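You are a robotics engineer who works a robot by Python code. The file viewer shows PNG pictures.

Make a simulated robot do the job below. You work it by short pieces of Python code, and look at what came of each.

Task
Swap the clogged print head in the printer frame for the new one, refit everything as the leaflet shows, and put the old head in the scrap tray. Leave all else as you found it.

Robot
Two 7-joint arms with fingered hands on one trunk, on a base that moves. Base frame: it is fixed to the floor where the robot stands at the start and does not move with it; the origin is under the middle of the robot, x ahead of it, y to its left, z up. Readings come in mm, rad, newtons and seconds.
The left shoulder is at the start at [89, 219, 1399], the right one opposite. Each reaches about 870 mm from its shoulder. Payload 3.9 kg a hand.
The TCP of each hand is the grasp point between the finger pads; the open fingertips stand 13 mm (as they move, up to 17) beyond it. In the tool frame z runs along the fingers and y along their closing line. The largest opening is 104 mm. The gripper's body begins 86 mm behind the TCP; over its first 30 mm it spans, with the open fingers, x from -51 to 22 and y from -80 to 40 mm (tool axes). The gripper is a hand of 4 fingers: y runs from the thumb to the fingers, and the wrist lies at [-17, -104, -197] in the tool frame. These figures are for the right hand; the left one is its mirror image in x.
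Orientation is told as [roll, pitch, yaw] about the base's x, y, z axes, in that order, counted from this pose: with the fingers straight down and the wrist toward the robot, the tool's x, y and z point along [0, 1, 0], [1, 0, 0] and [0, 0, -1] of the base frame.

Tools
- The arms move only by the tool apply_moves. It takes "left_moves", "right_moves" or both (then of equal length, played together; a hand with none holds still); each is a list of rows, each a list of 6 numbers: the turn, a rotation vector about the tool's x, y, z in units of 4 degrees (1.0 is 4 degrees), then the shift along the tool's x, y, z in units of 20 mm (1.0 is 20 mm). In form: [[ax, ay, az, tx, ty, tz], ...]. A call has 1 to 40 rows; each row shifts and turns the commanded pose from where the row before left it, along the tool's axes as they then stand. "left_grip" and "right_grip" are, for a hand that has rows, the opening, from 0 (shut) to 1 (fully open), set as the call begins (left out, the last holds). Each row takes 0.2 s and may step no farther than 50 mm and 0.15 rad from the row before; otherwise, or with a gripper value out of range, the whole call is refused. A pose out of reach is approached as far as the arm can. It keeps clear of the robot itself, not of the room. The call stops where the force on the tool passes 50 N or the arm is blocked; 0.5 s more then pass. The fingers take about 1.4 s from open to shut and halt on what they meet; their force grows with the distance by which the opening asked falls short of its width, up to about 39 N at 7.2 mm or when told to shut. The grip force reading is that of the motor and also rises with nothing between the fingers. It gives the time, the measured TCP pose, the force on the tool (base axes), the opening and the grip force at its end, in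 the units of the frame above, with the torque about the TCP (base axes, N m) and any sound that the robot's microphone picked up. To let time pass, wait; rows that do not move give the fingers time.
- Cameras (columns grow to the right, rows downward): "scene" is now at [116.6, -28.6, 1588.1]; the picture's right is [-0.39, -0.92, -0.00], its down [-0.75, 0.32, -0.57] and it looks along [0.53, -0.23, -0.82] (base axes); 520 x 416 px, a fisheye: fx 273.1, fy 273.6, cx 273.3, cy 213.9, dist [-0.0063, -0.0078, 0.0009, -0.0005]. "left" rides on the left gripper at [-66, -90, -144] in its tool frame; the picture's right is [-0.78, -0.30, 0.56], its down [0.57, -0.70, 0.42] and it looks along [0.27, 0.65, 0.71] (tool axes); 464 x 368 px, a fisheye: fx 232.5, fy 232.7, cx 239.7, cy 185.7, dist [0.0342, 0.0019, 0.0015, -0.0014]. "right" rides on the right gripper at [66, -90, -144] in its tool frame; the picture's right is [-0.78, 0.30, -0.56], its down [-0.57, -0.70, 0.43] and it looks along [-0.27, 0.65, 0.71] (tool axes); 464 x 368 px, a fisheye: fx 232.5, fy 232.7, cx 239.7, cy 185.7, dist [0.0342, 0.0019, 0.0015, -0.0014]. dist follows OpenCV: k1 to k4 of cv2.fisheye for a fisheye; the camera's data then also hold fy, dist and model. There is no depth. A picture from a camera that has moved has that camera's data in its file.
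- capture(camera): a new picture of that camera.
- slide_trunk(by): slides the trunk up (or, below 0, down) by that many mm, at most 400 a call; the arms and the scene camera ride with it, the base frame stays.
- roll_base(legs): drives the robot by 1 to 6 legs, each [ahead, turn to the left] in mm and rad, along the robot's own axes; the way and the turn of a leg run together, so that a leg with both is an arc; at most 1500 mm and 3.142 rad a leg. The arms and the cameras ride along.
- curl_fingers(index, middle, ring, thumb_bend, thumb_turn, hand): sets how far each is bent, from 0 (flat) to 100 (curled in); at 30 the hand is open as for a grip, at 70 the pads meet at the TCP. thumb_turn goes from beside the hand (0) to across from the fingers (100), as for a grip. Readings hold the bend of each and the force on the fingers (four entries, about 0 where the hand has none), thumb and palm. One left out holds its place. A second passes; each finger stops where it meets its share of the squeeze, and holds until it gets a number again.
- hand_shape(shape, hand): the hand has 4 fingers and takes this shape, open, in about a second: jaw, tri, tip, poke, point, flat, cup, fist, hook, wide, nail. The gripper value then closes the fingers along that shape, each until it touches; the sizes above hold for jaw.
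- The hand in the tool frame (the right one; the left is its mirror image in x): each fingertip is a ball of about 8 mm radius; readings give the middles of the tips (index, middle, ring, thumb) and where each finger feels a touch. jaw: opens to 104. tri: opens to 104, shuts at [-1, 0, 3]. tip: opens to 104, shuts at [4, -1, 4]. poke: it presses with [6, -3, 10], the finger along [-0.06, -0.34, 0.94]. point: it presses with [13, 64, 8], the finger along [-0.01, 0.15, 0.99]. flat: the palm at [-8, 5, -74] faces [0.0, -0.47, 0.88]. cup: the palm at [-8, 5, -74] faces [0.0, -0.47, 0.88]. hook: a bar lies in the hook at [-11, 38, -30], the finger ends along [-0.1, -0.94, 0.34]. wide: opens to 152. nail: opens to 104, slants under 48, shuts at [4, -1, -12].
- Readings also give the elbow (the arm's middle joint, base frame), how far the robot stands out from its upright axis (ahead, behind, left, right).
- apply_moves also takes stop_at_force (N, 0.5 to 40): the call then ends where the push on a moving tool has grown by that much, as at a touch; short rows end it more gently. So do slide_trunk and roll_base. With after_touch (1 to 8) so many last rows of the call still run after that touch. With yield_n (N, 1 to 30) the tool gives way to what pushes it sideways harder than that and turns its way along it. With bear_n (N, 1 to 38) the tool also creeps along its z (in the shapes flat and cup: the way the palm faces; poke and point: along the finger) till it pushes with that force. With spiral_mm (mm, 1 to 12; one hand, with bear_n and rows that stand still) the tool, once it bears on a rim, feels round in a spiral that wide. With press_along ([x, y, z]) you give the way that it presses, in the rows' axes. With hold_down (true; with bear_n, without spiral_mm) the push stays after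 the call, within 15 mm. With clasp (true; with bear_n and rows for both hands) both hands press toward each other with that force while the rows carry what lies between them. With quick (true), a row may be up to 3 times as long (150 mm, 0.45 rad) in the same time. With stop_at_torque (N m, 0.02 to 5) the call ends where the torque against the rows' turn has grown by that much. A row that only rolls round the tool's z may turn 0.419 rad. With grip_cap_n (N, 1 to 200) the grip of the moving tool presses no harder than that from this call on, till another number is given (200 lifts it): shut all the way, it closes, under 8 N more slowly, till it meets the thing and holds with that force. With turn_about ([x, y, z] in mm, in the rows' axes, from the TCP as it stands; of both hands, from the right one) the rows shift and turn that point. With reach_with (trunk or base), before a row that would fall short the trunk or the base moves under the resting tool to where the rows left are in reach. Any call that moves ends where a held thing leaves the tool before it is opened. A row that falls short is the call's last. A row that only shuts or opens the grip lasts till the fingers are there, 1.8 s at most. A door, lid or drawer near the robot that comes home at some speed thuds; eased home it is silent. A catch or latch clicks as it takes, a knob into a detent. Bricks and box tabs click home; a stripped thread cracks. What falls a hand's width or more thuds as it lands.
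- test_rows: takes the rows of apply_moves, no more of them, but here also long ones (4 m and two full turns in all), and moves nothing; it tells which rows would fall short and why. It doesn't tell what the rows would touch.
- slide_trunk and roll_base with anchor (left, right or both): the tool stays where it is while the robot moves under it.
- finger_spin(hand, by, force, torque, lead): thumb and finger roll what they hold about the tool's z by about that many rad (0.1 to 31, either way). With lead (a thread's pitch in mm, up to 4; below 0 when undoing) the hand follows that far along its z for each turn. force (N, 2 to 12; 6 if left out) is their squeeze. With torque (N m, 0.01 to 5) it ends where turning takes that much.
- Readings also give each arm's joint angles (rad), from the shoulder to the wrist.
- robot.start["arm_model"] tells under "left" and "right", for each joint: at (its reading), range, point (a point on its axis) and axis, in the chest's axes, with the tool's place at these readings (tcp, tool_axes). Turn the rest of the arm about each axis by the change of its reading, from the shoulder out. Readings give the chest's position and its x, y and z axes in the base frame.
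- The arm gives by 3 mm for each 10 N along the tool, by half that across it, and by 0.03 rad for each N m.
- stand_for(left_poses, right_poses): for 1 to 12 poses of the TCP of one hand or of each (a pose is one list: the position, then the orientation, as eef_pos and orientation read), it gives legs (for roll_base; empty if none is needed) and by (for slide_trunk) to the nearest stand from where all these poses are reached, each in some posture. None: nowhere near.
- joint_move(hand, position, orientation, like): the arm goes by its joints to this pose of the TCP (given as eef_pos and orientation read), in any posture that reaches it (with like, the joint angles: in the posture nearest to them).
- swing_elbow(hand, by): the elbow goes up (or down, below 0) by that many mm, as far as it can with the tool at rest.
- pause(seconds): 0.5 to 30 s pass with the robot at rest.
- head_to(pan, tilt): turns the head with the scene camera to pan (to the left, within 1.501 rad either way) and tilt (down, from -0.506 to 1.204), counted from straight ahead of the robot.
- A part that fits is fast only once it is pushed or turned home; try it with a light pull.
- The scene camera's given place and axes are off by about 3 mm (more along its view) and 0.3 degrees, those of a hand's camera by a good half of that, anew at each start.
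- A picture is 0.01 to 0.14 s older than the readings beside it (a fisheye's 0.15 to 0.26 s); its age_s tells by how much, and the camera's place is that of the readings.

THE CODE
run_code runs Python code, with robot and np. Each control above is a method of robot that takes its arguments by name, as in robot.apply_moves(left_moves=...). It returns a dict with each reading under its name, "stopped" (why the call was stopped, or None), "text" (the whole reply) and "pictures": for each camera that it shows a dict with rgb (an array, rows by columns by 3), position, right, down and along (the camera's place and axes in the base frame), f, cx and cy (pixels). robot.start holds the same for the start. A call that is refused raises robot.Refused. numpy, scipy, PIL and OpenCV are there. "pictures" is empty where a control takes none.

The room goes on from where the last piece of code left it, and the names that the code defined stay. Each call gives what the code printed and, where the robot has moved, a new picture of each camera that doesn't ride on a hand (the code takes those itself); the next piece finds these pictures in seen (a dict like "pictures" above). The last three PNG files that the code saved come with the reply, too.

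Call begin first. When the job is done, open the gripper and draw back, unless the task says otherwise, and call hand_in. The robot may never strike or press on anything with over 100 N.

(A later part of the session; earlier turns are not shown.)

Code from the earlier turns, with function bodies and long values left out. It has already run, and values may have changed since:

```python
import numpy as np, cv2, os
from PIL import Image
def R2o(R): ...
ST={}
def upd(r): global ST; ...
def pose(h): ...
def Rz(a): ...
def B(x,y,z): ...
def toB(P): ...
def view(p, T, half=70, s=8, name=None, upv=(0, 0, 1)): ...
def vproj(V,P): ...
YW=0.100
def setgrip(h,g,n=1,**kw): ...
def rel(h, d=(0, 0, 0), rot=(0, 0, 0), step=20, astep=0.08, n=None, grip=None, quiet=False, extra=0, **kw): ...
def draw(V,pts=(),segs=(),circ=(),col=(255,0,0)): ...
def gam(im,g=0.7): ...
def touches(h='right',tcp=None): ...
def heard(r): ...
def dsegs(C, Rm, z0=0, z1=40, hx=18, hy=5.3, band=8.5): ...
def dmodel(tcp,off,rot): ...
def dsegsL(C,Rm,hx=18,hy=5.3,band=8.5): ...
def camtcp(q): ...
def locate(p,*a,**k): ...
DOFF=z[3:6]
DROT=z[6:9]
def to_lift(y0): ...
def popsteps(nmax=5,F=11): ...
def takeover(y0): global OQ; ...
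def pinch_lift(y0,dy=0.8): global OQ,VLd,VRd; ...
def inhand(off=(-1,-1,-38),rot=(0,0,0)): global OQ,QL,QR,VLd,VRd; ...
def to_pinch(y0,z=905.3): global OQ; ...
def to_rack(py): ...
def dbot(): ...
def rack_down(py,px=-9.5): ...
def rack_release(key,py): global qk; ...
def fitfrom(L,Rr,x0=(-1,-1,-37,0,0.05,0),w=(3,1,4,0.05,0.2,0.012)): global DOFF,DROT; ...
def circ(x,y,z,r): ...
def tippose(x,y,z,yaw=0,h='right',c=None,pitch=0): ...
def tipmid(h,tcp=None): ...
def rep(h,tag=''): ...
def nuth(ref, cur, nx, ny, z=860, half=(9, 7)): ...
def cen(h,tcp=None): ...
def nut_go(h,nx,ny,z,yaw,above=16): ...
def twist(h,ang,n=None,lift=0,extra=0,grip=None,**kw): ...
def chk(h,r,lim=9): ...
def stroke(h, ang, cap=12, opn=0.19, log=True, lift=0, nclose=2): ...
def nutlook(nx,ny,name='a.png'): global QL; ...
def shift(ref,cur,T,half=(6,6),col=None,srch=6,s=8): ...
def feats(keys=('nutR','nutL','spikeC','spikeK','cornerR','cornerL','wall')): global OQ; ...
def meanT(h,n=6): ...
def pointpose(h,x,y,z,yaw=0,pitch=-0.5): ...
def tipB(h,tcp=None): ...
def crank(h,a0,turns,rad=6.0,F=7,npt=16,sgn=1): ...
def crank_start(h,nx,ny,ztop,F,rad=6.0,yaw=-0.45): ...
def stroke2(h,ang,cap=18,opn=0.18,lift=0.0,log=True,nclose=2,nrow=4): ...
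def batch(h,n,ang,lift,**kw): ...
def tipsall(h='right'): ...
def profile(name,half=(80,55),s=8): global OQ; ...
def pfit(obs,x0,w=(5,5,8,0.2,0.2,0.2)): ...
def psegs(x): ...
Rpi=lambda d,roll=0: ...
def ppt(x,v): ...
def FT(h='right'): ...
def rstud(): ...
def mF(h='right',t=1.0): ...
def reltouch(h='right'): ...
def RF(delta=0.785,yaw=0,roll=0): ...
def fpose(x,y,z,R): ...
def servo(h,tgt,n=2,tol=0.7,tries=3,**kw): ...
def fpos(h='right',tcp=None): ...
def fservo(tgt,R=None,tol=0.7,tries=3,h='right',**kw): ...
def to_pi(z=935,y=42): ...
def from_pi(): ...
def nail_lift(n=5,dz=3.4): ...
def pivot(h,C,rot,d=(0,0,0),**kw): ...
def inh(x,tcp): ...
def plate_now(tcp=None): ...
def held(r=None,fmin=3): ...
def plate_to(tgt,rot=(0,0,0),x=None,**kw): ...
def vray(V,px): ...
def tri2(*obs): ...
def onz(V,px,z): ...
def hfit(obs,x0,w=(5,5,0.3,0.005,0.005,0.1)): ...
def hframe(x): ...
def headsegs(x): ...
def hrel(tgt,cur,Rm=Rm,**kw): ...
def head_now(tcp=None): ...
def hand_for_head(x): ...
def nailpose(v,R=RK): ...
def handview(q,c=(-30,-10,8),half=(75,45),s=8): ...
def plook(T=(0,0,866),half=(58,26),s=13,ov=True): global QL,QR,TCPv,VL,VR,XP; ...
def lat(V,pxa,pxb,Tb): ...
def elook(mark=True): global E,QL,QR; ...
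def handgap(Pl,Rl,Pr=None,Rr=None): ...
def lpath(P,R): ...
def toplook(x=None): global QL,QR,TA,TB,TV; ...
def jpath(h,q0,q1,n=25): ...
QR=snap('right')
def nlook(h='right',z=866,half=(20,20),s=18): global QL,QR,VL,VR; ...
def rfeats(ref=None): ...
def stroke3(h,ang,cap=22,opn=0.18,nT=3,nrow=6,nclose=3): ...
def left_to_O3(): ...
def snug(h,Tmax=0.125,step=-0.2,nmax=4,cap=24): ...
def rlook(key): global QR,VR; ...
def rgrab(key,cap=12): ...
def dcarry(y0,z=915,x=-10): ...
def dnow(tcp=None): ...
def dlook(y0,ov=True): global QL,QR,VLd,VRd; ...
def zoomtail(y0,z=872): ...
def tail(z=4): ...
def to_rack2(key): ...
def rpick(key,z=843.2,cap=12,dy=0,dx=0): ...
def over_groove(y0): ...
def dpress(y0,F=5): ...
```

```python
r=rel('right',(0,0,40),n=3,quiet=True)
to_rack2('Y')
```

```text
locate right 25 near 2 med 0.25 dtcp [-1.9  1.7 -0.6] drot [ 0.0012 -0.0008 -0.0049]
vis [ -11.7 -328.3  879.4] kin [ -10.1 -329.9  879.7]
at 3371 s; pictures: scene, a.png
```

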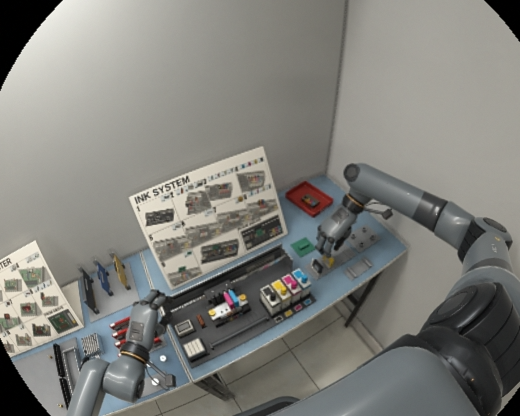

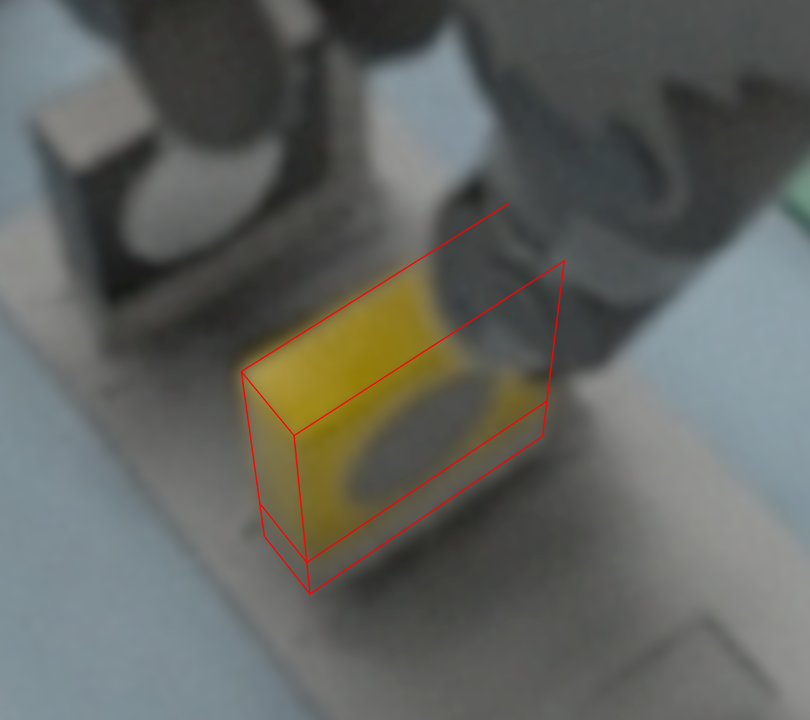

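```python
rpick('Y',dy=0,dx=0.3)
dcarry(7+1.5,z=935,x=-1)
inhand(off=(1,-2,-38.4),rot=(-0.03,0,0));print(toB(QR['tcp'][0]),R2o(QR['tcp'][1])-[0,0,YW])
```

```text
[  -9.7 -326.   861. ]
 B [  -7.8 -329.3  842.6] yaw 1.57 F [-0.4 -0.2  0.4] Tz -0.02 gap 17.2 ff [0.0, 0.1, 0.0, 0.0, 0.0] [] 
[  -8.7 -328.   843.4]
 B [  -7.8 -329.1  842.7] yaw 1.57 F [-0.1  0.4  0. ] Tz -0.02 gap 8.2 ff [6.2, 5.2, 0.0, 0.0, 10.7] [] 
[[8.4, 11.5, 3.6], [-10.2, 11.0, 3.7], [-29.6, -6.1, -63.6], [-0.7, -10.5, 2.1]] [[7.9, 6.9, 3.5], [-10.8, 4.8, 3.9], None, [0.5, -4.9, 1.8]]
 B [  -7.4 -329.6  857.6] yaw 1.57 F [-0.6 -0.  -0.2] Tz -0.02 gap 8.2 ff [6.2, 4.9, 0.0, 0.0, 11.1] [] 
 B [  -7.7 -329.2  877.5] yaw 1.57 F [ 0.9  0.8 -0.1] Tz 0.01 gap 8.2 ff [6.2, 4.9, 0.1, 0.0, 11.1] [] 
[[8.4, 11.5, 3.6], [-10.2, 11.0, 3.7], [-29.5, -4.9, -64.2], [-0.7, -10.5, 2.1]]
locate right 27 near 2 med 0.22 dtcp [-2.3  2.7 -0.1] drot [-0.     -0.0022 -0.0061]
vis [  -9.9 -326.7  877. ] kin [  -7.7 -329.3  877.3]
 B [ -0.3   8.2 933.5] yaw 1.57 F [ 0.   1.1 -0.4] Tz 0.04 gap 6.9 ff [5.4, 5.1, 0.0, 0.0, 10.7] [] 
[0.562, 0.899, -0.85, 2.072, 1.389, -1.117, -0.67] [330.5, -421.1, 1142.8]
locate left 33 near 1 med 0.08 dtcp [-0.4 -2.   0.5] drot [0.0019 0.0013 0.0005]
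locate right 7 near 0 med 0.16 dtcp [-0.4  0.4 -0.7] drot [ 0.0021  0.0009 -0.0012]
[ -0.14827938   8.86853468 933.6824667 ] [-0.00333262  0.00110411  1.56658221]
at 3390 s; pictures: scene, a.png, b.png
```

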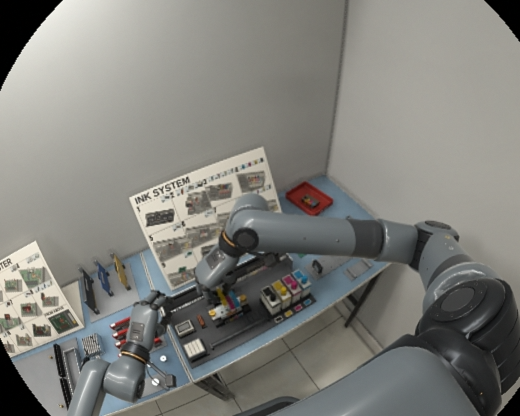

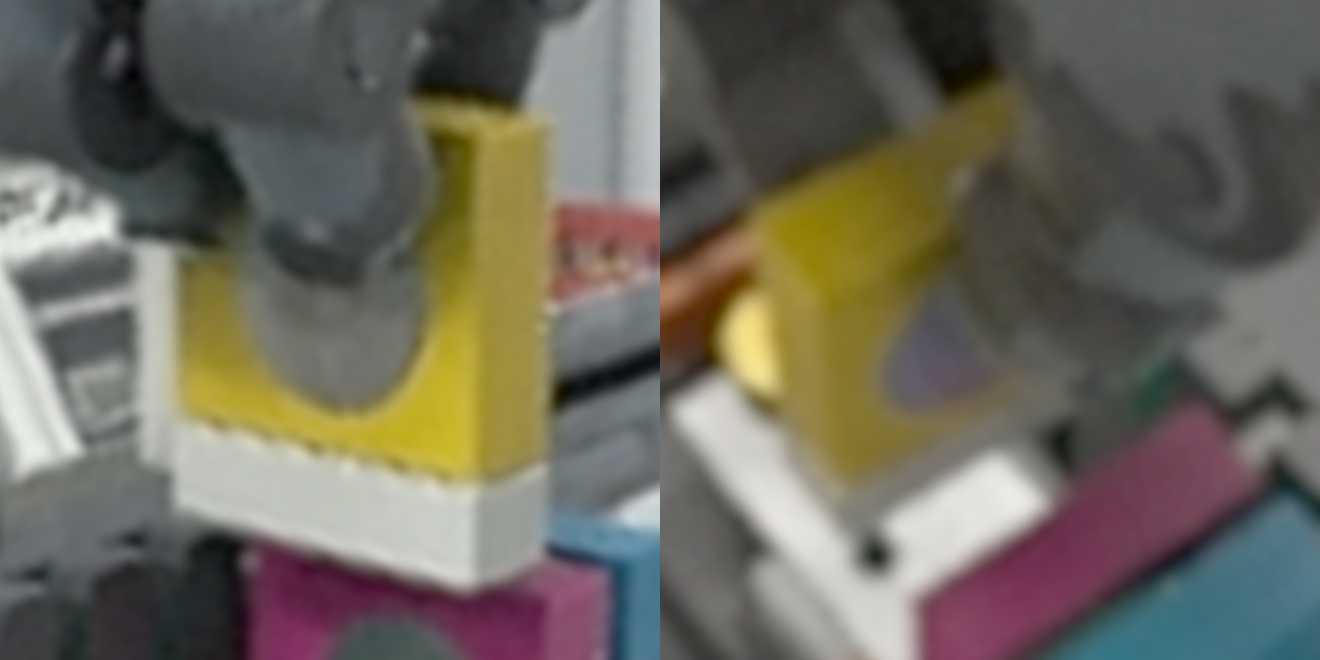

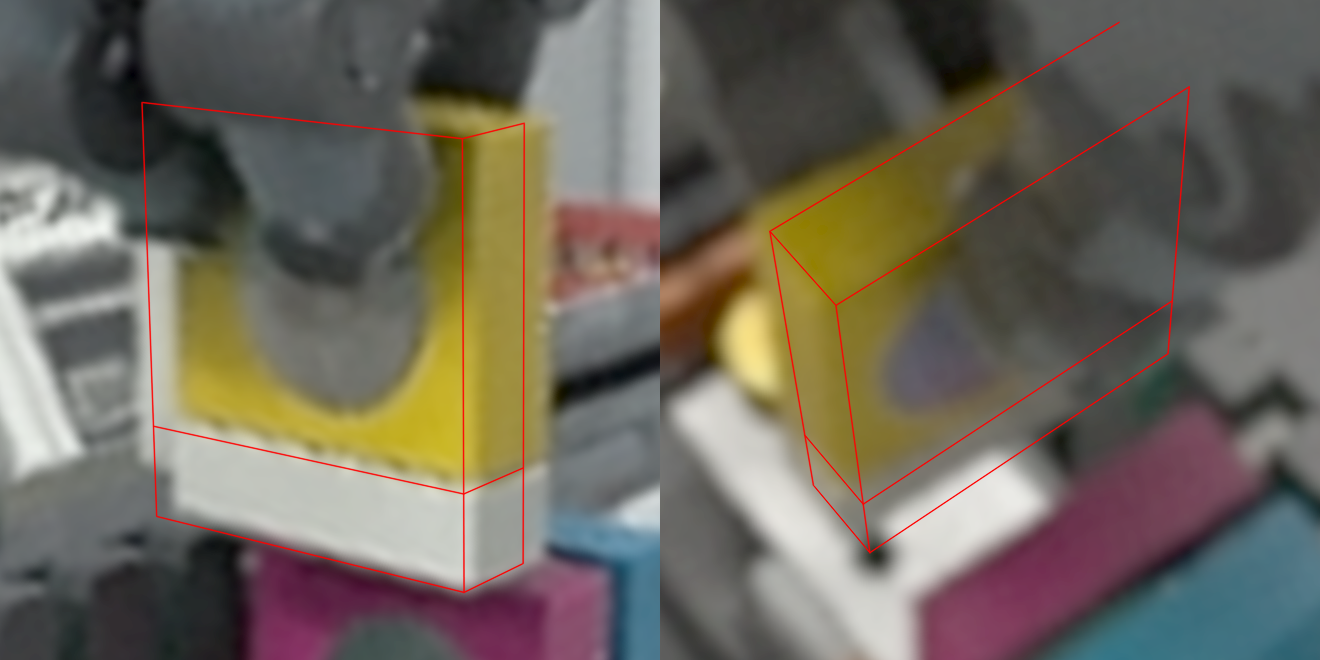

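```python
fitfrom({'oFL':(474,588),'oFR':(545,556),'bFL':(478,485),'bFR':(548,462),'bBL':(178,418),'tFR':(552,118),'tFL':(480,135),'oBL':(175,510)},{'tFL':(88,212),'tFR':(160,292),'bFR':(188,497),'tFL-tBL':(300,98)},x0=(0,-1,-38.5,0,0,0),w=(3,2,4,0.05,0.1,0.06))
c,rv=dnow();print(c,rv,tail())
C,Rm=dmodel(QR['tcp'],DOFF,DROT)
VLd=view(QL,C+Rm@[0,0,20],(30,30),11);VRd=view(QR,C+Rm@[0,0,10],(34,30),11)
for V in(VLd,VRd):V['im']=gam(V['im'],0.65)
draw(VLd,[C+Rm@[26.2,1.6,4]],segs=dsegsL(C,Rm,hy=4.8,band=9));draw(VRd,[B(0.6,45,862.3),B(-5.5,6.6,856.3)],segs=dsegs(C,Rm,hy=4.8,band=9)+dsegs(B(1.2,-7.4,850.5),Rz(YW),hy=4.8,band=9))
Image.fromarray(np.hstack([VLd['im'],VRd['im']])).save('a.png')
```

```text
dims [ 4.91  9.2  40.22]
[[ -0.963  -2.366 -37.452  -0.043   0.006  -0.033]]
res [ 0.3 -0.1 -0.2 -0.  -0.2  0.1 -0.5 -0.4 -0.7 -0.  -1.2 -0.7 -0.9 -0.7 -0.   0.  -0.3  1.  -0.8  1.  -0.5  1.  -0.5]
[ -0.99629296   6.46443509 896.22997841] [-0.04438571  0.00294539 -0.03690701] [ 25.20080491   5.67352427 900.17034932]
at 3390 s; pictures: a.png
```

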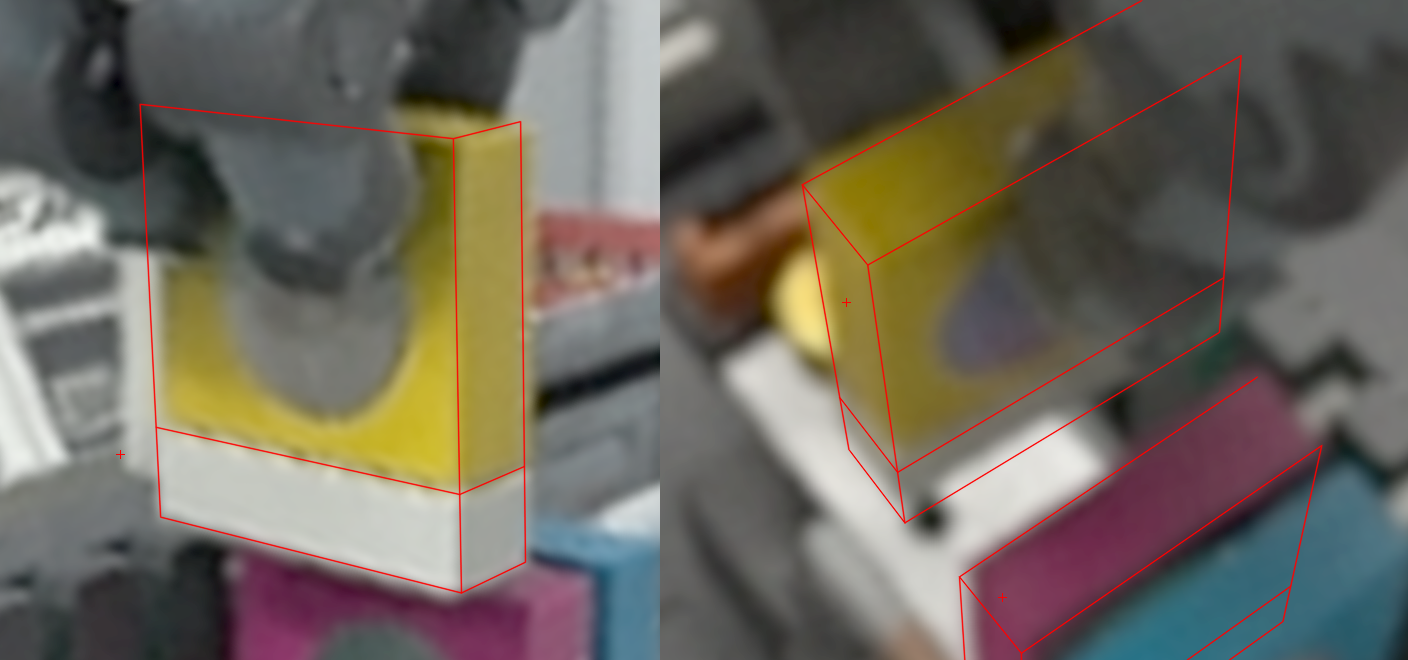

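```python
DROT=np.array([-0.032,-0.003,-0.035])
c,rv=dnow();t=tail();print(c.round(1),rv.round(3),t.round(1))
r=pivot('right',t,-rv,(25.8-t[0],6.8-t[1],892.5-t[2]),n=5,extra=1,stop_at_force=3);rep('right')
c,rv=dlook(7);Image.open('a.png').save('b.png');print('tail',tail().round(1));V=zoomtail(7,z=890)
```

```text
[ -1.    6.5 896.2] [-0.033 -0.006 -0.039] [ 25.2   5.6 900.4]
 B [ -0.4   7.6 925.5] yaw 1.6 F [-0.3 -0.1 -0.4] Tz 0.01 gap 7.7 ff [6.1, 4.7, 0.1, 0.1, 10.8] [] 
locate right 6 near 0 med 0.09 dtcp [ 0.5  0.8 -0.4] drot [ 0.0009 -0.0004  0.0011]
bottom vis [ -0.4   6.5 888.5] kin [ -1.5   6.3 888. ] rot [-0.001  0.002  0.002]
tail [ 25.8   6.5 892.4]
at 3391 s; pictures: scene, b.png, a.png
```

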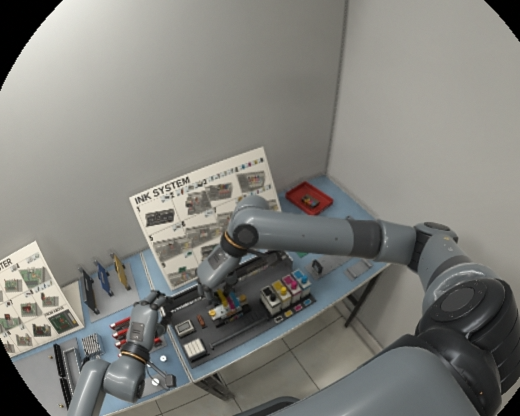

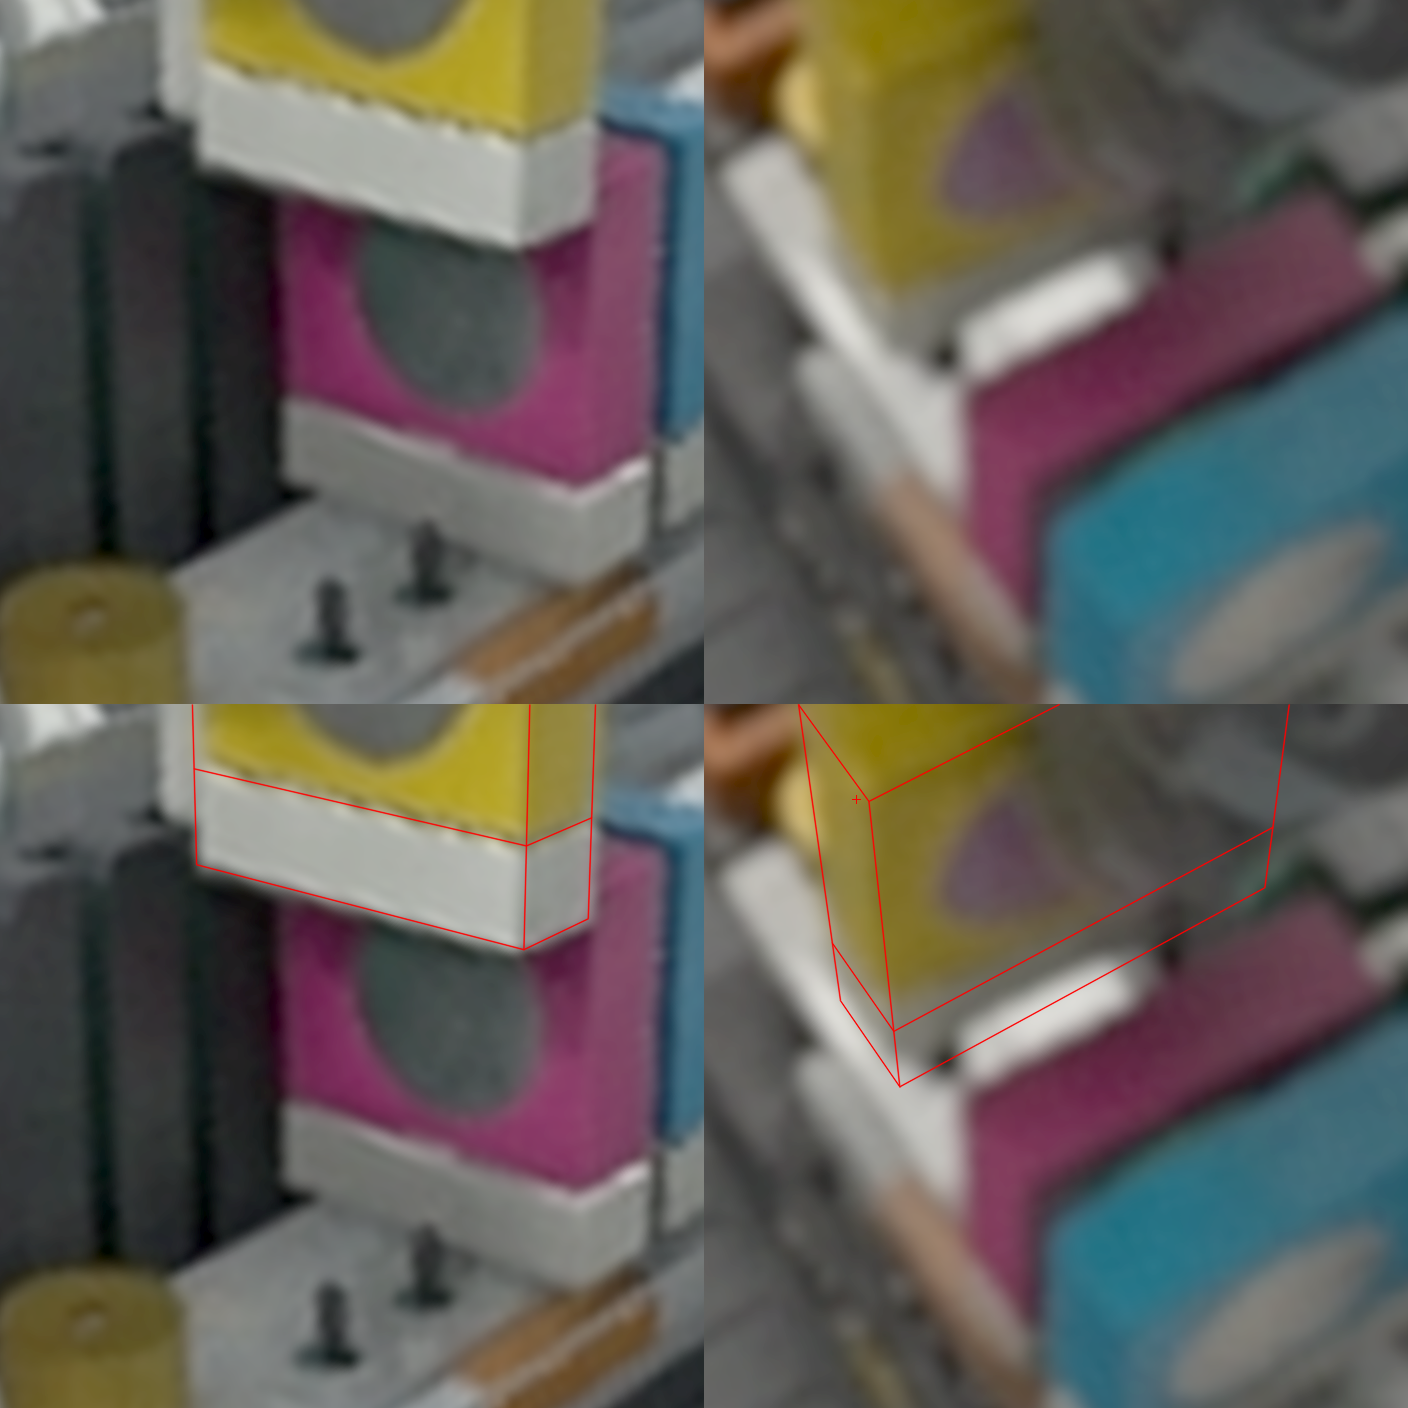

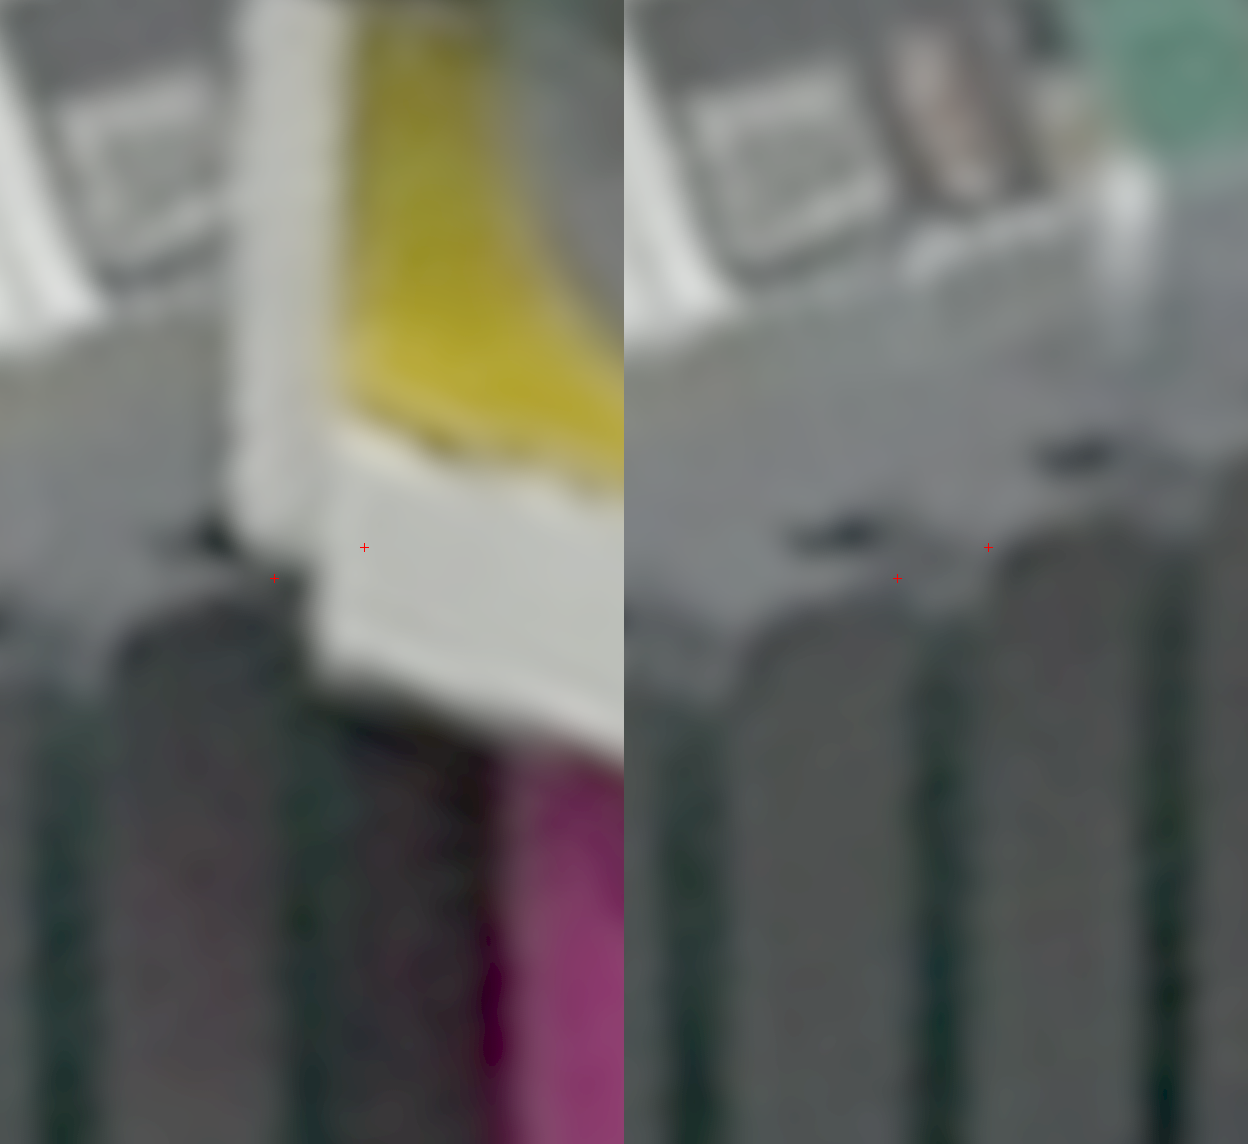

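```python
r=rel('right',(0.1,0.6,-1),n=2,quiet=True)
r=rel('right',(0,0,-9),n=10,stop_at_force=2.2,quiet=True,extra=1);rep('right')
c,rv=dlook(7);Image.open('a.png').save('b.png');print('tail',tail().round(1));V=zoomtail(7,z=885)
```

```text
B [  0.2   6.2 917.8] yaw 1.6 F [ 0.2 -0.   0.7] Tz 0.03 gap 7.8 ff [5.8, 5.0, 0.0, 0.1, 11.0] [] 
locate right 6 near 0 med 0.16 dtcp [-0.4  0.2 -0.9] drot [-0.0025 -0.0002  0.0013]
bottom vis [ -0.1   6.5 879.8] kin [ -1.    4.9 880.4] rot [-0.004  0.003  0.001]
tail [ 26.1   6.6 883.8]
at 3395 s; pictures: scene, b.png, a.png
```

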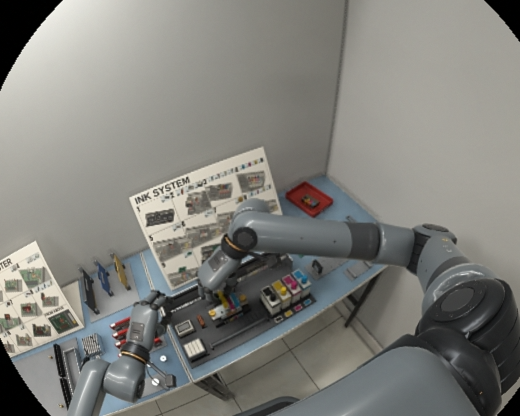

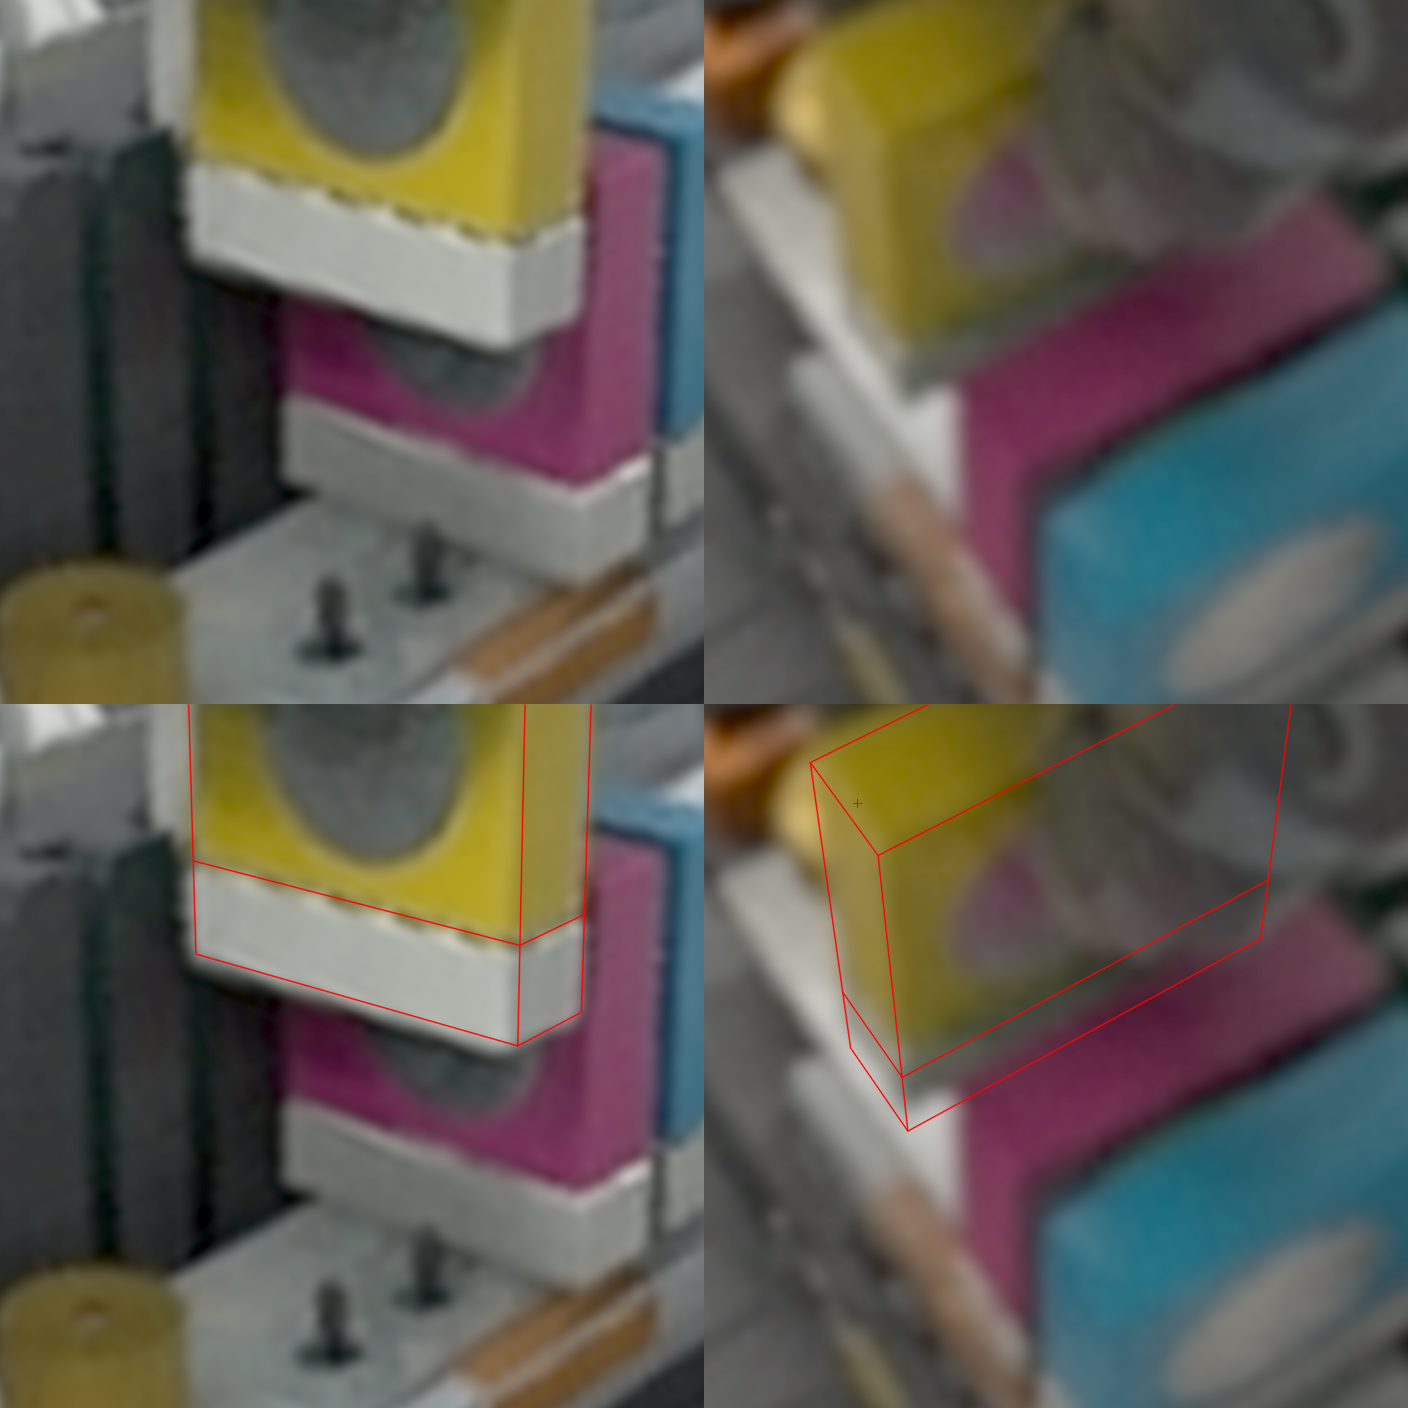

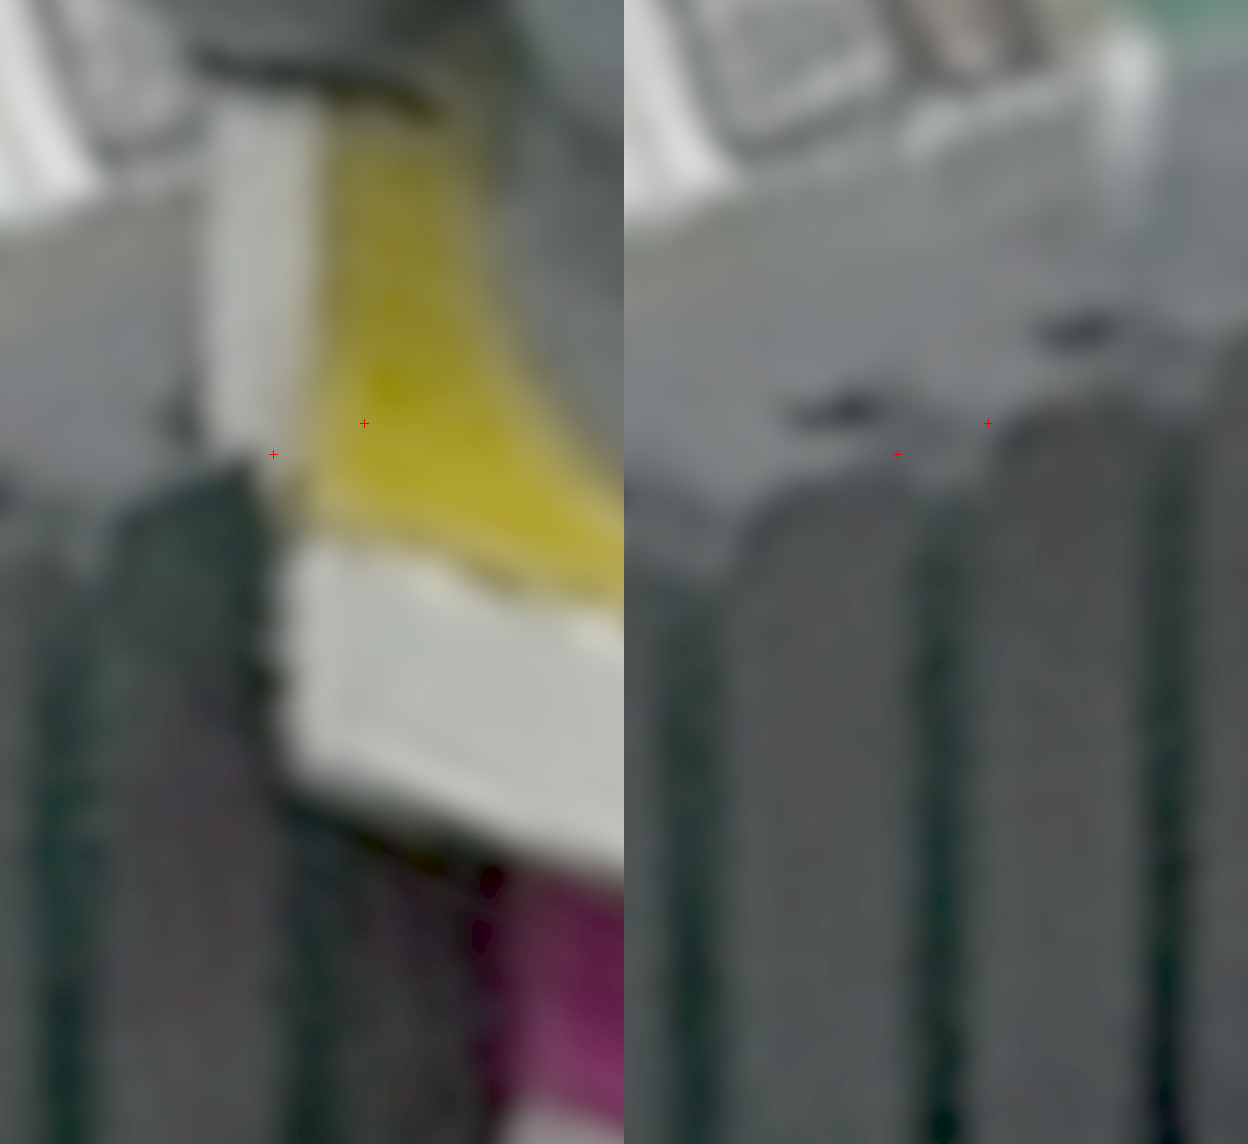

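```python
def seatpx(y0,z,V=None):
    V=V or VLd
    return [np.round(vproj(V,B(1.2+a,y0-0.4+b,z))).tolist() for a,b in((-18,4.8),(-18,-4.8),(18,4.8))]
print('M seat',seatpx(-7,850.5),'Y here',seatpx(7,879.8))
r=rel('right',(0.4,-0.3,-5),n=5,stop_at_force=3,quiet=True);rep('right')
r=rel('right',(0,0,-12),n=12,stop_at_force=2.2,quiet=True,extra=1);rep('right');print(touches(),reltouch())
c,rv=dlook(7);print('tail',tail().round(1),seatpx(7,c[2]))
```

```text
M seat [[585.0, 587.0], [641.0, 549.0], [285.0, 482.0]] Y here [[504.0, 339.0], [568.0, 306.0], [184.0, 246.0]]
 B [  0.6   7.1 912.5] yaw 1.6 F [ 1.  -0.4  0.3] Tz -0.01 gap 7.8 ff [5.9, 4.9, 0.0, 0.0, 10.9] [] 
 B [  1.4   8.3 903.4] yaw 1.6 F [-0.2 -0.7  0.9] Tz 0.0 gap 7.7 ff [5.9, 5.0, 0.0, 0.0, 11.7] [] stopped in row 11 (right hand): the force on the tool changed by as much as was asked; the commanded pose now lies on the row's line, as far along as the tool got
[[-7.4, 13.6, 901.2], [12.0, 14.0, 901.4], None, [1.5, 2.0, 900.9]] [[0.5, -5.9, -0.5], [0.4, -5.4, -0.9], None, [-0.2, 5.2, -0.9]]
locate right 5 near 0 med 0.11 dtcp [-0.7  0.7 -0. ] drot [-0.0002 -0.      0.0025]
bottom vis [  0.4   6.5 865.1] kin [  0.3   7.1 865.9] rot [-0.003  0.003  0.002]
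tail [ 26.6   6.6 869.1] [[500.0, 496.0], [563.0, 459.0], [188.0, 392.0]]
at 3400 s; pictures: scene, a.png
```

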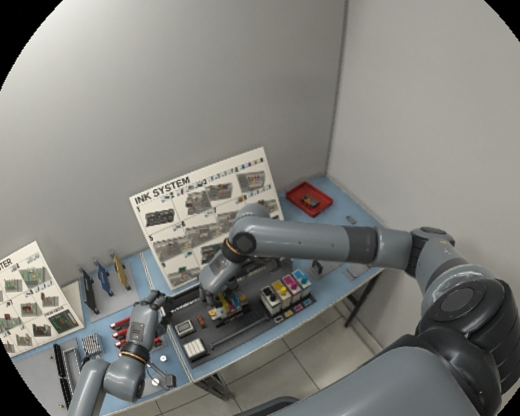

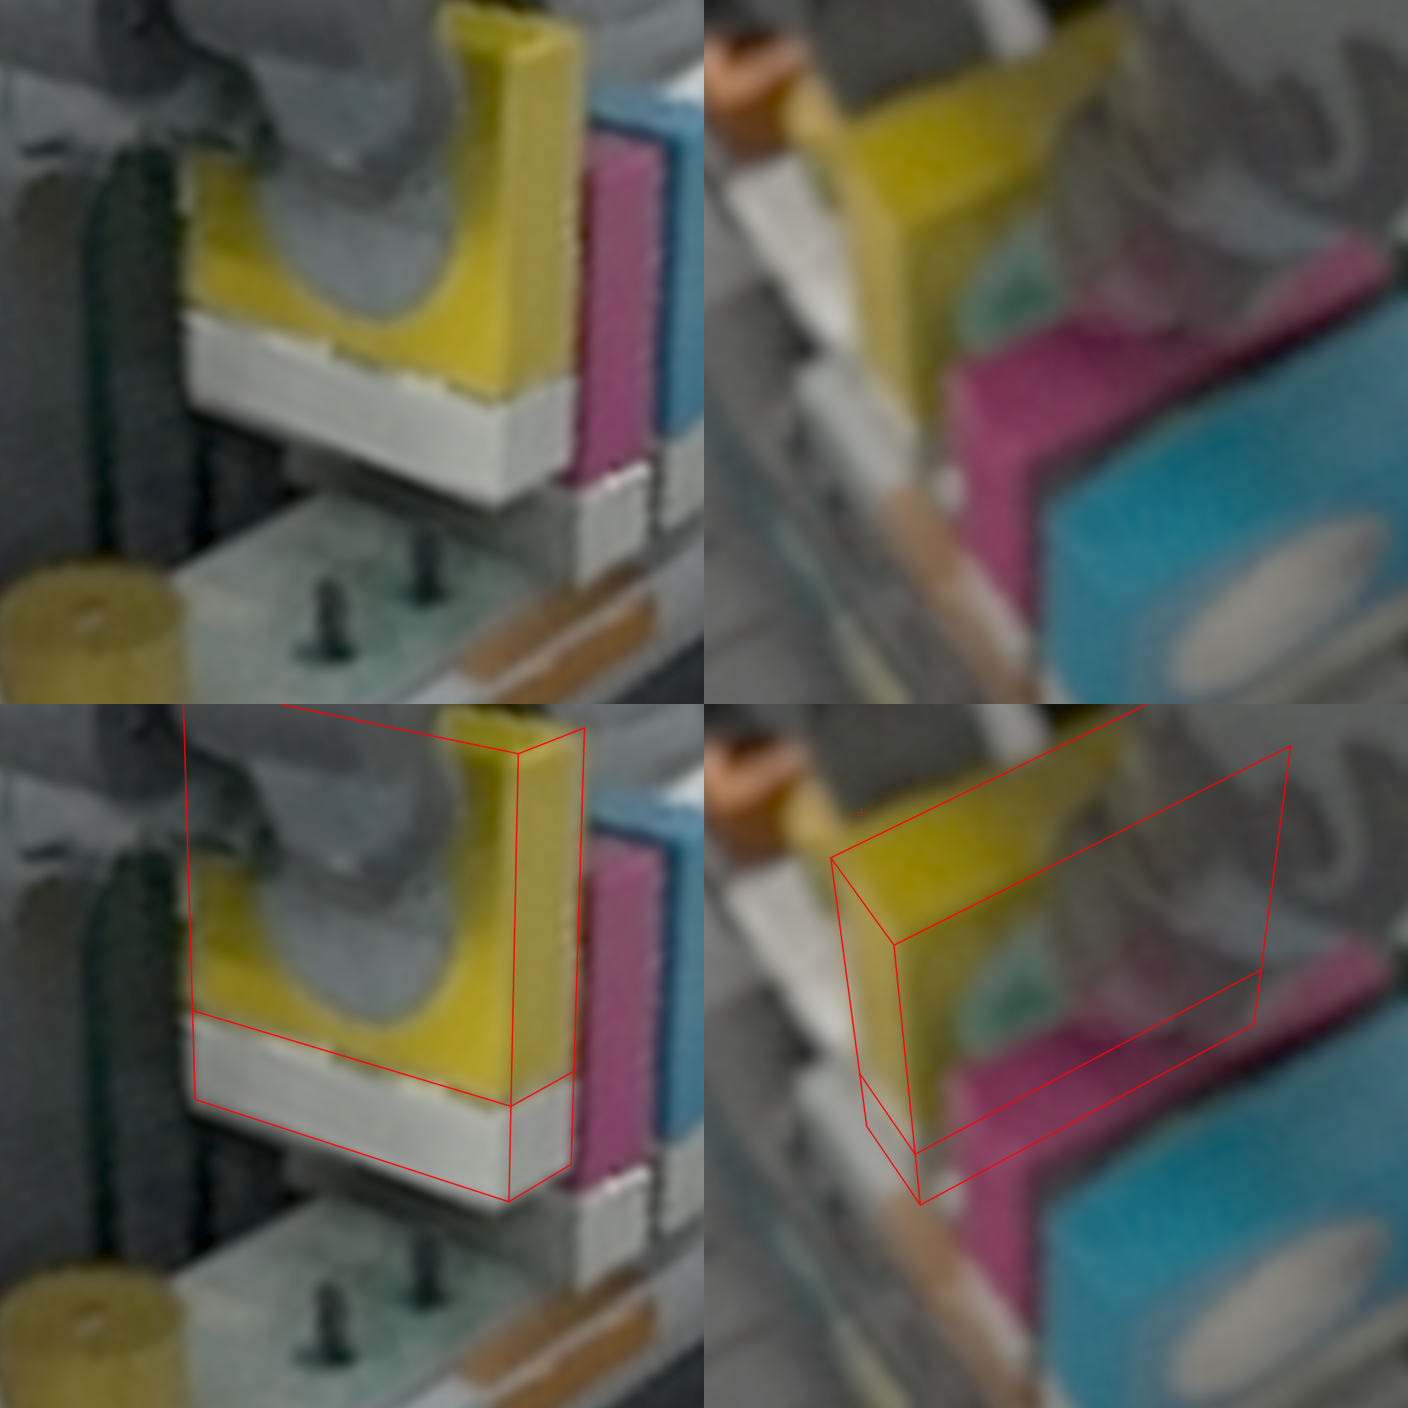

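```python
r=rel('right',(0,0,0.8),n=1,quiet=True,extra=1);rep('right')
r=setgrip('right',0.168,n=4);rep('right')
c,rv=dlook(7,ov=False);print(seatpx(7,850.5))
```

```text
B [  0.8   7.5 903. ] yaw 1.6 F [-0.3 -0.2  0.1] Tz 0.0 gap 7.8 ff [6.0, 4.4, 0.0, 0.0, 10.9] [] 
 B [  0.7   7.8 903.1] yaw 1.6 F [-0.6  0.6 -0.4] Tz 0.0 gap 17.3 ff [0.0, 0.0, 0.0, 0.0, 0.1] [] 
locate right 5 near 0 med 0.16 dtcp [-1.1  0.6  0.4] drot [ 0.0006 -0.0003  0.0025]
bottom vis [  0.    7.4 865.9] kin [ -0.5   6.4 865.6] rot [-0.003  0.003  0.002]
[[497.0, 644.0], [558.0, 604.0], [192.0, 532.0]]
at 3403 s; pictures: scene, a.png
```

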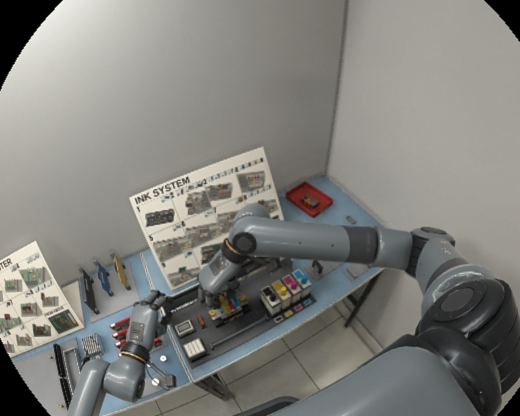

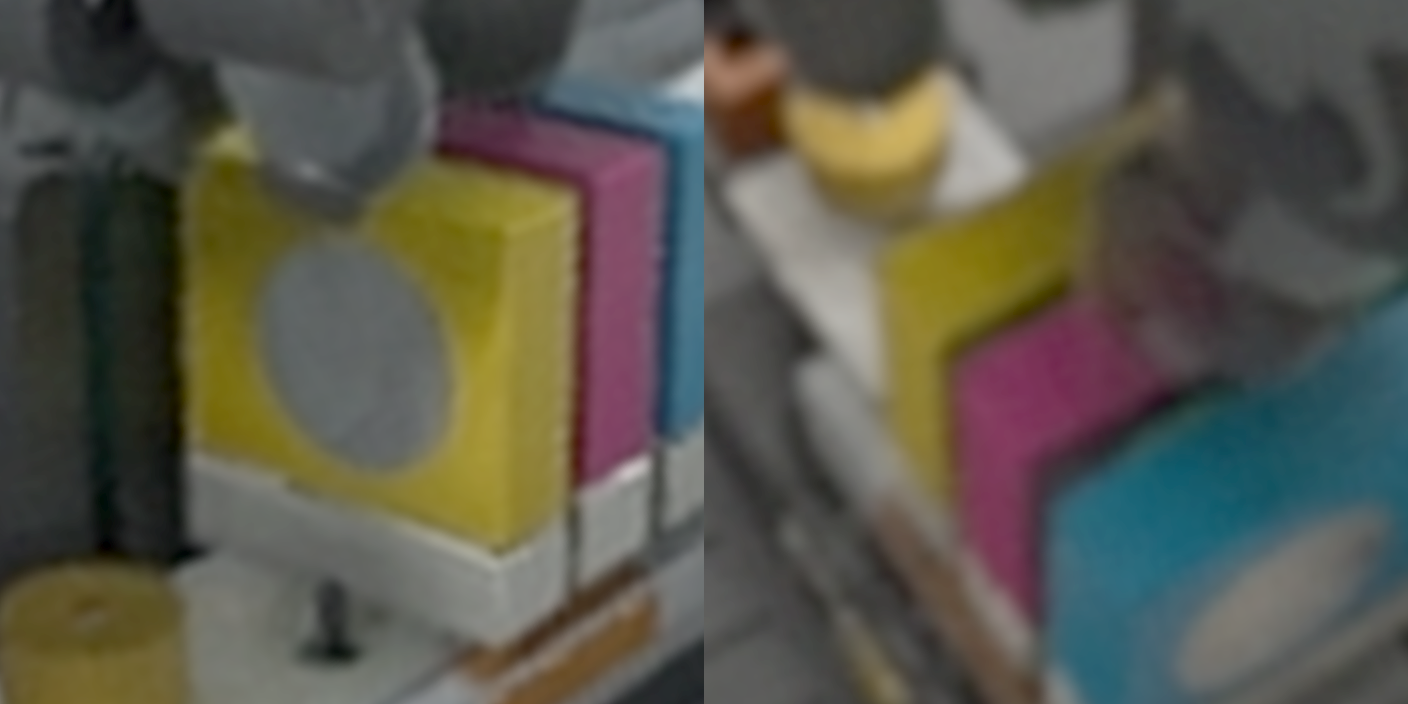

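```python
r=rel('right',(0,0,7),rot=(0,0,-0.03),n=2,quiet=True)
r=setgrip('right',0.32,n=2);print(ST['right_fingertips'])
print(dpress(7))
c,rv=dlook(7,ov=False)
```

```text
[[8.6, 25.4, 3.4], [-11.2, 23.6, 3.8], [-29.8, -7.4, -54.6], [0.3, -24.1, 3.6]]
 B [ -1.3 -20.2 909.6] yaw 1.58 F [-0.6 -0.6  0. ] Tz -0.04 gap 33.0 ff [0.0, 0.0, 0.0, 0.0, 0.1] [] 
[[-10.2, 5.2, 907.0], [9.7, 3.6, 906.5], [28.9, -29.1, 963.8], [-1.4, -44.2, 905.3]]
 B [ -1.6 -19.3 900.9] yaw 1.58 F [-0.7  0.3  0.5] Tz -0.03 gap 32.9 ff [0.1, 0.6, 0.0, 0.0, 0.0] [] 
[None, [12.2, 2.8, 888.5], None, None]
 B [ -1.8 -19.2 901.2] yaw 1.58 F [0.9 0.1 5.6] Tz 0.0 gap 32.3 ff [5.0, 0.7, 0.0, 0.0, 0.0] ['heard: snap'] 
[[-15.2, 6.4, 889.2], [11.3, 4.3, 888.8], None, None]
['heard: snap']
locate right 4 near 1 med 0.15 dtcp [-1.8  1.3  0.7] drot [ 0.0011 -0.0027 -0.0041]
bottom vis [ -5.1 -19.6 875.8] kin [ -2.8 -19.7 875. ] rot [-0.003 -0.    -0.029]
at 3412 s; pictures: scene, a.png
```

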